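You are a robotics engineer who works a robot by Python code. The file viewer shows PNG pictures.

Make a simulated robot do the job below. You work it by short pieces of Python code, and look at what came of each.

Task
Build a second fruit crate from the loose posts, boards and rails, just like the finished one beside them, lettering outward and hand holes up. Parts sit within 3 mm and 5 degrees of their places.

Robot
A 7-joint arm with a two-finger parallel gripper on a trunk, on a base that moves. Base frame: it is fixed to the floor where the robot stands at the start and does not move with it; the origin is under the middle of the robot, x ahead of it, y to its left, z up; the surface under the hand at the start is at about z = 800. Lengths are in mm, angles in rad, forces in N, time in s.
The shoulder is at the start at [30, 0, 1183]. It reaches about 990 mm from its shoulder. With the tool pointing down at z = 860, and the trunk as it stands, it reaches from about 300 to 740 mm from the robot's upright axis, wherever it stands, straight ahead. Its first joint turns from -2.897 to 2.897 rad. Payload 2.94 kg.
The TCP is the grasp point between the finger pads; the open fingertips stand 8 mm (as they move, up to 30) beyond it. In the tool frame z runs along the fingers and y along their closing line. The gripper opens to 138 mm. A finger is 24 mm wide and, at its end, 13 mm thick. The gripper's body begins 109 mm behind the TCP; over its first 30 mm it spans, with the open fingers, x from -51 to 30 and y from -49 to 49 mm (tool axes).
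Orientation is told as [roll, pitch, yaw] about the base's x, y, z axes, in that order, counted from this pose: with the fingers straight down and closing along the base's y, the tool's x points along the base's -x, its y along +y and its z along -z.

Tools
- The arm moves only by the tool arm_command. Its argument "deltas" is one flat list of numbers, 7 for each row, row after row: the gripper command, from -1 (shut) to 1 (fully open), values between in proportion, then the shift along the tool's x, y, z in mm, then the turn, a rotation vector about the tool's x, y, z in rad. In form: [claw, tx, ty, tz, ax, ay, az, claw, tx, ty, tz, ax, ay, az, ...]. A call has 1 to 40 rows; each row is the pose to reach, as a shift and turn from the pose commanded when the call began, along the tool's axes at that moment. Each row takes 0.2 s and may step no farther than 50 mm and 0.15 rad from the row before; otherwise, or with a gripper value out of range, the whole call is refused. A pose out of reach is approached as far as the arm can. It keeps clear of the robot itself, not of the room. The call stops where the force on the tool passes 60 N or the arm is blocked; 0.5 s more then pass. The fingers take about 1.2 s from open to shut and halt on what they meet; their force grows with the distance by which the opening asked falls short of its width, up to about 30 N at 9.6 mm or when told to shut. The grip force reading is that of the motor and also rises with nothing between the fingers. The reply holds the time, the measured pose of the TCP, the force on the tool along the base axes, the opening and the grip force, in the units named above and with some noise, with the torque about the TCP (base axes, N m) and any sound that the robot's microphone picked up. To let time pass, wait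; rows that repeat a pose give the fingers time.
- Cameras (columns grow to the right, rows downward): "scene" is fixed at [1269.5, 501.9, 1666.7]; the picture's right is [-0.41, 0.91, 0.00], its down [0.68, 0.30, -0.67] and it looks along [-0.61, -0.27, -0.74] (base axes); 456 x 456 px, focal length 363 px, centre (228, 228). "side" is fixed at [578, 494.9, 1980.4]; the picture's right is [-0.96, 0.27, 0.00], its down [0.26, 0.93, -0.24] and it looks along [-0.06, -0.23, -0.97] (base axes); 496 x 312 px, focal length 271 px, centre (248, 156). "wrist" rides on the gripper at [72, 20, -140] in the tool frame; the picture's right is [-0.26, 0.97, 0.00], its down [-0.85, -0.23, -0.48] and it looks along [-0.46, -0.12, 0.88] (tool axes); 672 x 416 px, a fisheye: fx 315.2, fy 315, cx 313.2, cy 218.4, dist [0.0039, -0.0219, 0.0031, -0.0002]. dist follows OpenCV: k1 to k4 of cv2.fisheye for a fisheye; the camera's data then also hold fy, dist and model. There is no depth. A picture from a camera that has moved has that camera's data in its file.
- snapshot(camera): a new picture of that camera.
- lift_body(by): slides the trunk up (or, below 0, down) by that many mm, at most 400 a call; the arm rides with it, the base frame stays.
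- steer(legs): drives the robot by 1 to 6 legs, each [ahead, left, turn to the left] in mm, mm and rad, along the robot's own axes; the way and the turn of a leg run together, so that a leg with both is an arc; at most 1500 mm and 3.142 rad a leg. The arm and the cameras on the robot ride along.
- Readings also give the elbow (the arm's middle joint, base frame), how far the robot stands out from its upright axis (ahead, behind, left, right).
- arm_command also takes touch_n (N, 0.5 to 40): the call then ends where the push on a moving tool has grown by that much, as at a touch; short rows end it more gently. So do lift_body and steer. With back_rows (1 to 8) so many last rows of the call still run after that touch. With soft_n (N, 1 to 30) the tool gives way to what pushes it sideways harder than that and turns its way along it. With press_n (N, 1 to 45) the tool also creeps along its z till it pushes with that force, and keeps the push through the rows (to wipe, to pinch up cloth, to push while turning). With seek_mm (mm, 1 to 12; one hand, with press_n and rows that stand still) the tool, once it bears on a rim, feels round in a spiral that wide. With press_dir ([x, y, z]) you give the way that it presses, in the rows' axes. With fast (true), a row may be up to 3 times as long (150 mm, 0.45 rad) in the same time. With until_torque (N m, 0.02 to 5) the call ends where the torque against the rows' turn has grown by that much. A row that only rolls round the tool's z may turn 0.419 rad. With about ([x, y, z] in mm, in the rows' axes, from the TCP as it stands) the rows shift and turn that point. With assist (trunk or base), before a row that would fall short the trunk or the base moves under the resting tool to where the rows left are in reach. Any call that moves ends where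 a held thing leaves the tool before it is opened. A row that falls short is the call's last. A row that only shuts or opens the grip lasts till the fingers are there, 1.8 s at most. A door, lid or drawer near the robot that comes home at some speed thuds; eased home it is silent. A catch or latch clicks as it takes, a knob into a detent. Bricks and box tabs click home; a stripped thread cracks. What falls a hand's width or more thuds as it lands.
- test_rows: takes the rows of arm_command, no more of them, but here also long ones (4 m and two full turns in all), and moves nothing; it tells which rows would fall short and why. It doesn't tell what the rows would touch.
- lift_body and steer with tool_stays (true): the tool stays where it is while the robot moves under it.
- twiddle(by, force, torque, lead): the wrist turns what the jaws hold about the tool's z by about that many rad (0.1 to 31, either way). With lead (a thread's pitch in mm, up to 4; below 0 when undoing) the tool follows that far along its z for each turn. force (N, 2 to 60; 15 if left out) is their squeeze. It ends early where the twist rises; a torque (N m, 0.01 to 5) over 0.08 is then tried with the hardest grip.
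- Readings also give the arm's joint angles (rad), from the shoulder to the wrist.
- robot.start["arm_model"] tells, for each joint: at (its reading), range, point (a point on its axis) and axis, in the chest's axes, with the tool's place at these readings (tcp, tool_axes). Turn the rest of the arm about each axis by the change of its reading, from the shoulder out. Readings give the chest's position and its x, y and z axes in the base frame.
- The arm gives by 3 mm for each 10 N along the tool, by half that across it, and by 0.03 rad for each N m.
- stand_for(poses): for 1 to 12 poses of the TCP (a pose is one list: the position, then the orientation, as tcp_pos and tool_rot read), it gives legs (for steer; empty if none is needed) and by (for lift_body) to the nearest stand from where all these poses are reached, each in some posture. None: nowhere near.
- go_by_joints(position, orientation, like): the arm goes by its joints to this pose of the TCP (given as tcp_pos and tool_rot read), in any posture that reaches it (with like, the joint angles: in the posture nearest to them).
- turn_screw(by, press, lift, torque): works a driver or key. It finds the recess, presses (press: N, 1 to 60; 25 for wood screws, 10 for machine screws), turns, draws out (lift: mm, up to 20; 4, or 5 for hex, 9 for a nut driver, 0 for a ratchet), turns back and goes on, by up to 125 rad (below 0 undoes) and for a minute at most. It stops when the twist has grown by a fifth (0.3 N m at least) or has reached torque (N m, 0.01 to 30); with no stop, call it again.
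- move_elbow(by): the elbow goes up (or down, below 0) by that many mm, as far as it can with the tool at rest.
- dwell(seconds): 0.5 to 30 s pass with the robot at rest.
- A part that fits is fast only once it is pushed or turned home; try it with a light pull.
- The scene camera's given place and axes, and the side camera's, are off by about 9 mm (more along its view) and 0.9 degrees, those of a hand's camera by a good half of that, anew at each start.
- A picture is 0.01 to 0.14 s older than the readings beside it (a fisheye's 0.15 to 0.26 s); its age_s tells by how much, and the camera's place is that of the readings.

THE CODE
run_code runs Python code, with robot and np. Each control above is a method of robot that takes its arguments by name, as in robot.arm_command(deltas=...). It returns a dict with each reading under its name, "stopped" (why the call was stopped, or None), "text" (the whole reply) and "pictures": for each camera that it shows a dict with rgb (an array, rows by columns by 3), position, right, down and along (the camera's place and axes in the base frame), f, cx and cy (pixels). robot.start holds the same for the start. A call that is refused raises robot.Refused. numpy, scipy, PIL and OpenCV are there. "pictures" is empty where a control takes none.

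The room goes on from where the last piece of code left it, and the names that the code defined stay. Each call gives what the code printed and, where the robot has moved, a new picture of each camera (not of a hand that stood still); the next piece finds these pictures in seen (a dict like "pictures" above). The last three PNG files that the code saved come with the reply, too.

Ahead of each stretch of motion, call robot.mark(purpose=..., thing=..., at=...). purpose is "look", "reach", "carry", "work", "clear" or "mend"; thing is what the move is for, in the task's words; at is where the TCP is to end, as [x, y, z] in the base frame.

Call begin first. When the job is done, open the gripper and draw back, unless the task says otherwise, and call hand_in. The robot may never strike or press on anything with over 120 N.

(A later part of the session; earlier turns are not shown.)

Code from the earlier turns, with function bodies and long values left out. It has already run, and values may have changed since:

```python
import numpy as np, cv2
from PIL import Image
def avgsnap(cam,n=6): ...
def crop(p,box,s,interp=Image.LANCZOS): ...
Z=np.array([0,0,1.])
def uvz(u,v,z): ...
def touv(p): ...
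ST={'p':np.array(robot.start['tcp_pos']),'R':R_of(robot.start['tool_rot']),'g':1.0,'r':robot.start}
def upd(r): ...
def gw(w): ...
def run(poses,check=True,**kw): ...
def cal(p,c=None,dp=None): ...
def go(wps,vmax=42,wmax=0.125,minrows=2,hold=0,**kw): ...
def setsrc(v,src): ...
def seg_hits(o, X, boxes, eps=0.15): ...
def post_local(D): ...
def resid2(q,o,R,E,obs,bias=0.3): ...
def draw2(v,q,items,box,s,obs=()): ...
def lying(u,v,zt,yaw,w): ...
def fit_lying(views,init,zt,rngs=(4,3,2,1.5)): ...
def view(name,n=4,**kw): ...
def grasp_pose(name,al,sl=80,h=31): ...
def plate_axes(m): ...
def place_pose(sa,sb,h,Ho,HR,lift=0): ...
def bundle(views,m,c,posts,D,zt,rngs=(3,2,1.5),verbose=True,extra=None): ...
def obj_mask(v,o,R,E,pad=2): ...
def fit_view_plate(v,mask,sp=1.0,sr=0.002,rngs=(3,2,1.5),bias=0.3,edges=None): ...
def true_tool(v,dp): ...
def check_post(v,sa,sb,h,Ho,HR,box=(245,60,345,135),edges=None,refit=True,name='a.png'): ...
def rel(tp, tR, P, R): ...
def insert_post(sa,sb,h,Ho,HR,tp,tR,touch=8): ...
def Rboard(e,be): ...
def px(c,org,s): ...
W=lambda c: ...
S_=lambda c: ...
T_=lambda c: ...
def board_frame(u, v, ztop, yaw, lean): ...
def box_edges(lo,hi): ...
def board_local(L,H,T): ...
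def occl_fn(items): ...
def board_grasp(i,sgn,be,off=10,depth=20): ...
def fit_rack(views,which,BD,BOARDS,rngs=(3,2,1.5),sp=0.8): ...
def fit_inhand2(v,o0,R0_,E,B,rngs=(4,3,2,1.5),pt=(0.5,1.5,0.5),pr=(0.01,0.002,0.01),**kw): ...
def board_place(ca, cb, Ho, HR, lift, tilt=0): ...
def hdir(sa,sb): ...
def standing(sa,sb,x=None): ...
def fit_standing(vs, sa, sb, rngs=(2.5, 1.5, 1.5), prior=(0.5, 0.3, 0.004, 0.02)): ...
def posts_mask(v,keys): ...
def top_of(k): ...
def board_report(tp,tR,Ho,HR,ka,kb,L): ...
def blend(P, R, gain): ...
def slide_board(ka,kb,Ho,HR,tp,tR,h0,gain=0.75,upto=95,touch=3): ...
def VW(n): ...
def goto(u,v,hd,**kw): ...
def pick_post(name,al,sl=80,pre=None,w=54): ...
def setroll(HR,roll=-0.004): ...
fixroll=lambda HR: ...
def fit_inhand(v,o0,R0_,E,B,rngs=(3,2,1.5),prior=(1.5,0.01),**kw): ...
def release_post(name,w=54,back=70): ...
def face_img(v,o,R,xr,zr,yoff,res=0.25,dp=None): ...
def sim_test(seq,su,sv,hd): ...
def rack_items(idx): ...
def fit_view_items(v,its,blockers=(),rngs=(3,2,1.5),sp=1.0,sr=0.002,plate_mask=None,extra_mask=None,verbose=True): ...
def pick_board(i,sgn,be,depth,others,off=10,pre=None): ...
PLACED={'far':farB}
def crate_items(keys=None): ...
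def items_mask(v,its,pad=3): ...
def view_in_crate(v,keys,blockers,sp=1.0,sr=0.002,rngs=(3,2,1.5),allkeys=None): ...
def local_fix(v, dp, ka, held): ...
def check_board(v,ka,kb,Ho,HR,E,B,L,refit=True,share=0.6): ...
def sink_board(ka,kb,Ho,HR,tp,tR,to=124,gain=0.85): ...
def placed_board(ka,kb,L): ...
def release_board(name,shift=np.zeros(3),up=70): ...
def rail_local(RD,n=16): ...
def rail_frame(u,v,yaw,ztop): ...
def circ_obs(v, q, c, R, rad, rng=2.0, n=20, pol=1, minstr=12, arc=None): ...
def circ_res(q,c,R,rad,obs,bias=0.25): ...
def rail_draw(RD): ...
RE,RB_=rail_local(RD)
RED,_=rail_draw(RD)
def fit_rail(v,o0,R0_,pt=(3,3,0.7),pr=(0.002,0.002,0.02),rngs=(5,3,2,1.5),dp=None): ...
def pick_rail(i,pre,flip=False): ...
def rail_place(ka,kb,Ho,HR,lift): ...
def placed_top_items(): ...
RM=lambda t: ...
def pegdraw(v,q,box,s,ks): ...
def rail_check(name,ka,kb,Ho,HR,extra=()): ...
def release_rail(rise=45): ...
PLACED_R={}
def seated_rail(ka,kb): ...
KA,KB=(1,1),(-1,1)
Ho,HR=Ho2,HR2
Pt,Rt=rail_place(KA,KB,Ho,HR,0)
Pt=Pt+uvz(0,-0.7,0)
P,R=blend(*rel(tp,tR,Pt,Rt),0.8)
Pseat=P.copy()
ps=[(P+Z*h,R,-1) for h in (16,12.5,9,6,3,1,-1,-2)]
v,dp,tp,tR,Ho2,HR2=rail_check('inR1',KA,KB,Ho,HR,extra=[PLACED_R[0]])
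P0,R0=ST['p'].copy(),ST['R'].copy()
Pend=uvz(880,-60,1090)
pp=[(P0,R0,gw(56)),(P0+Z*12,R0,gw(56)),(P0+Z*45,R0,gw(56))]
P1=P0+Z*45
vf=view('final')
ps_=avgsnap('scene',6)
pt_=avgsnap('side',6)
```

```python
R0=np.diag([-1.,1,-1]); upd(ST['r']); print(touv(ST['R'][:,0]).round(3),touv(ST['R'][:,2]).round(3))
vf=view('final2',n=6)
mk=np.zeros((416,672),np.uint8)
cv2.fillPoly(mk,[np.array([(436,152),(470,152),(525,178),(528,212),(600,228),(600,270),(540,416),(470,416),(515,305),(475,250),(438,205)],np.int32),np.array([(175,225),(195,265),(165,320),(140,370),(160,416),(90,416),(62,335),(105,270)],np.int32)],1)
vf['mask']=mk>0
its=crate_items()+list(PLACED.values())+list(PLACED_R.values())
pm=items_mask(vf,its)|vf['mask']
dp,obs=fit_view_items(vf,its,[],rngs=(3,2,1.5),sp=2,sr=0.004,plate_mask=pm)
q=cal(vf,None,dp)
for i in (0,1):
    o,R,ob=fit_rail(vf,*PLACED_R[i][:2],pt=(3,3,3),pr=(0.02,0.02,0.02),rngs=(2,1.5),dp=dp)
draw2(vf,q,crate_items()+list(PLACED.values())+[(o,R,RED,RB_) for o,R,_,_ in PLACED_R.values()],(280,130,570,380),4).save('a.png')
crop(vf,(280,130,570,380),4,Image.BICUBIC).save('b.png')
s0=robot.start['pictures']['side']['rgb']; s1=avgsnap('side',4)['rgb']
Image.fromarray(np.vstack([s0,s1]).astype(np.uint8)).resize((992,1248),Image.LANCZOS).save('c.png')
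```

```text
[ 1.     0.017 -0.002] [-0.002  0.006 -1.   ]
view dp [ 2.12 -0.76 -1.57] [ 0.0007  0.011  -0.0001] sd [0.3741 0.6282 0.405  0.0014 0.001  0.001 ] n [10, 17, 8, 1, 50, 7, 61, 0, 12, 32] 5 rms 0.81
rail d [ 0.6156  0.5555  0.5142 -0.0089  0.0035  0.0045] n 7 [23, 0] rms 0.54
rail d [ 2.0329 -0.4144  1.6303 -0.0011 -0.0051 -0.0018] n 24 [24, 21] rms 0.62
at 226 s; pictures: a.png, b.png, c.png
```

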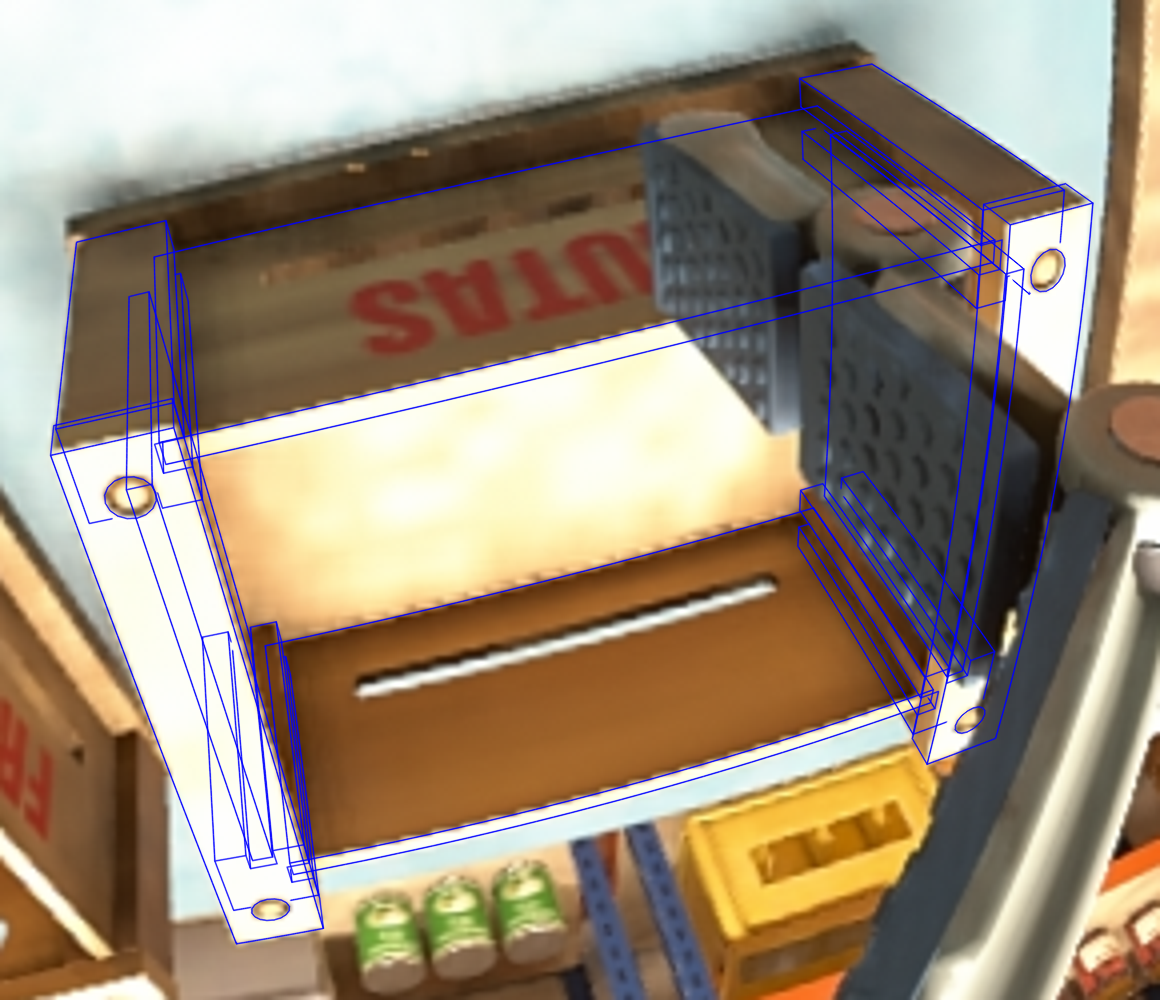

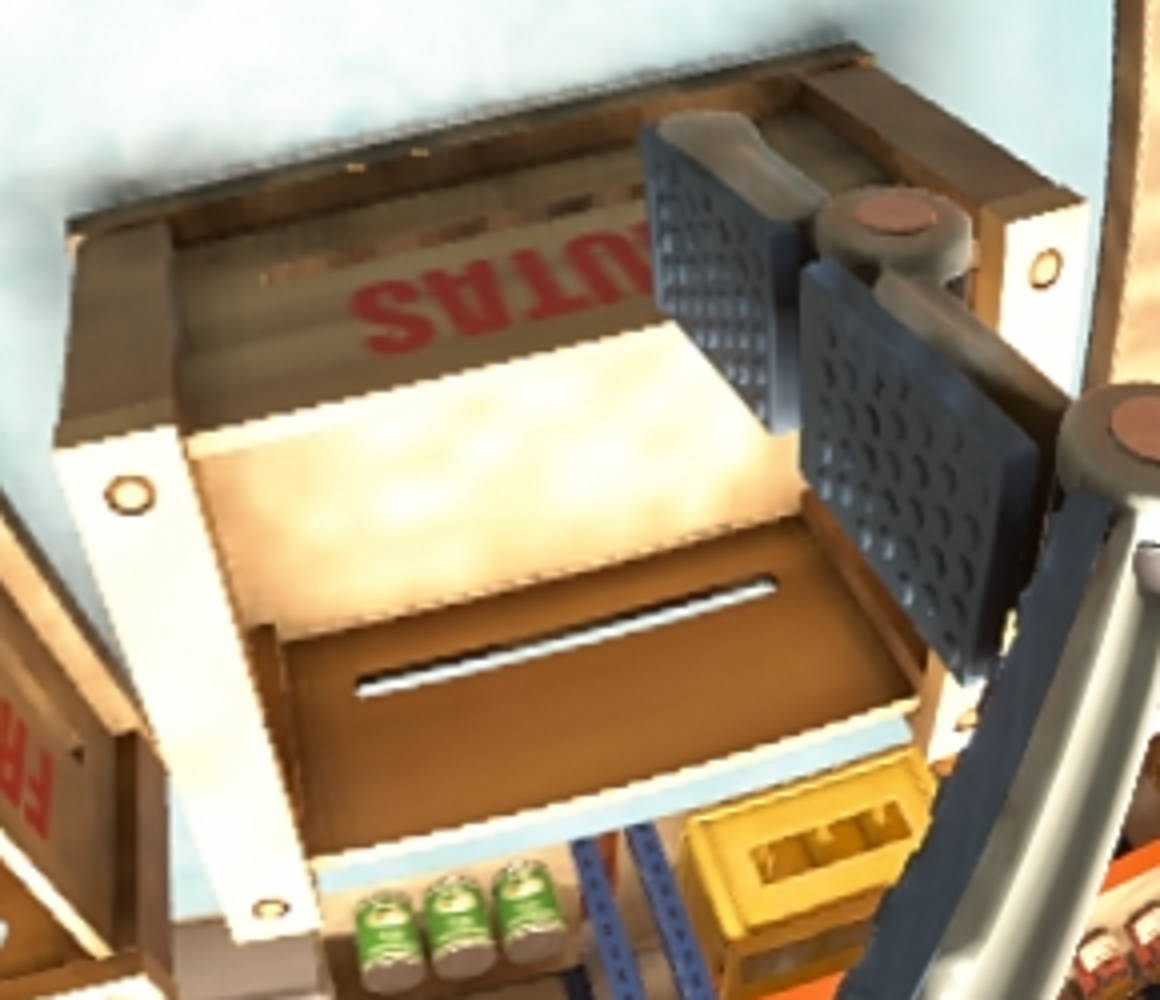

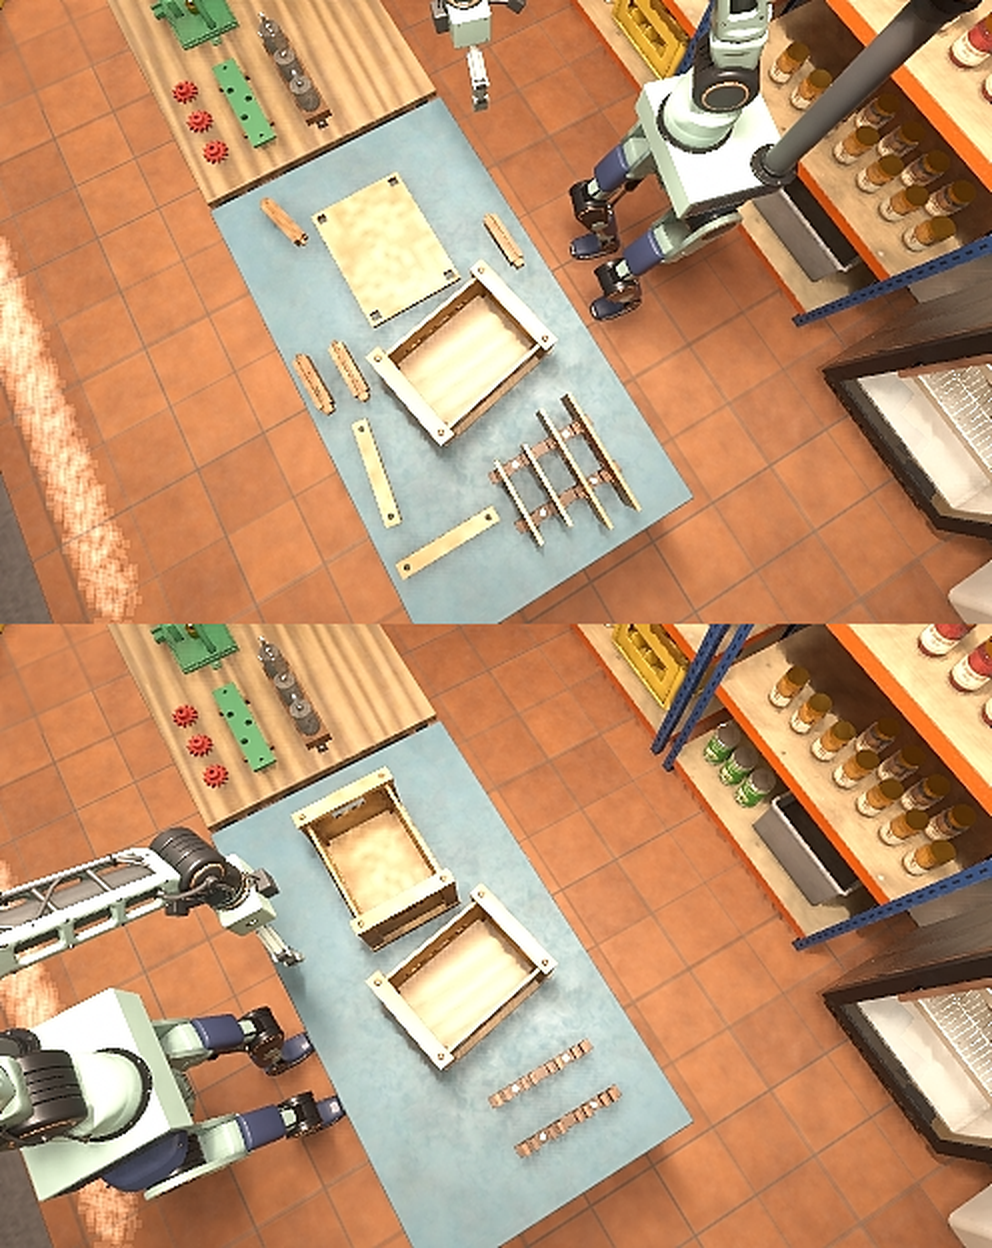

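Request:
hand_in()

```text
Handed in.
```

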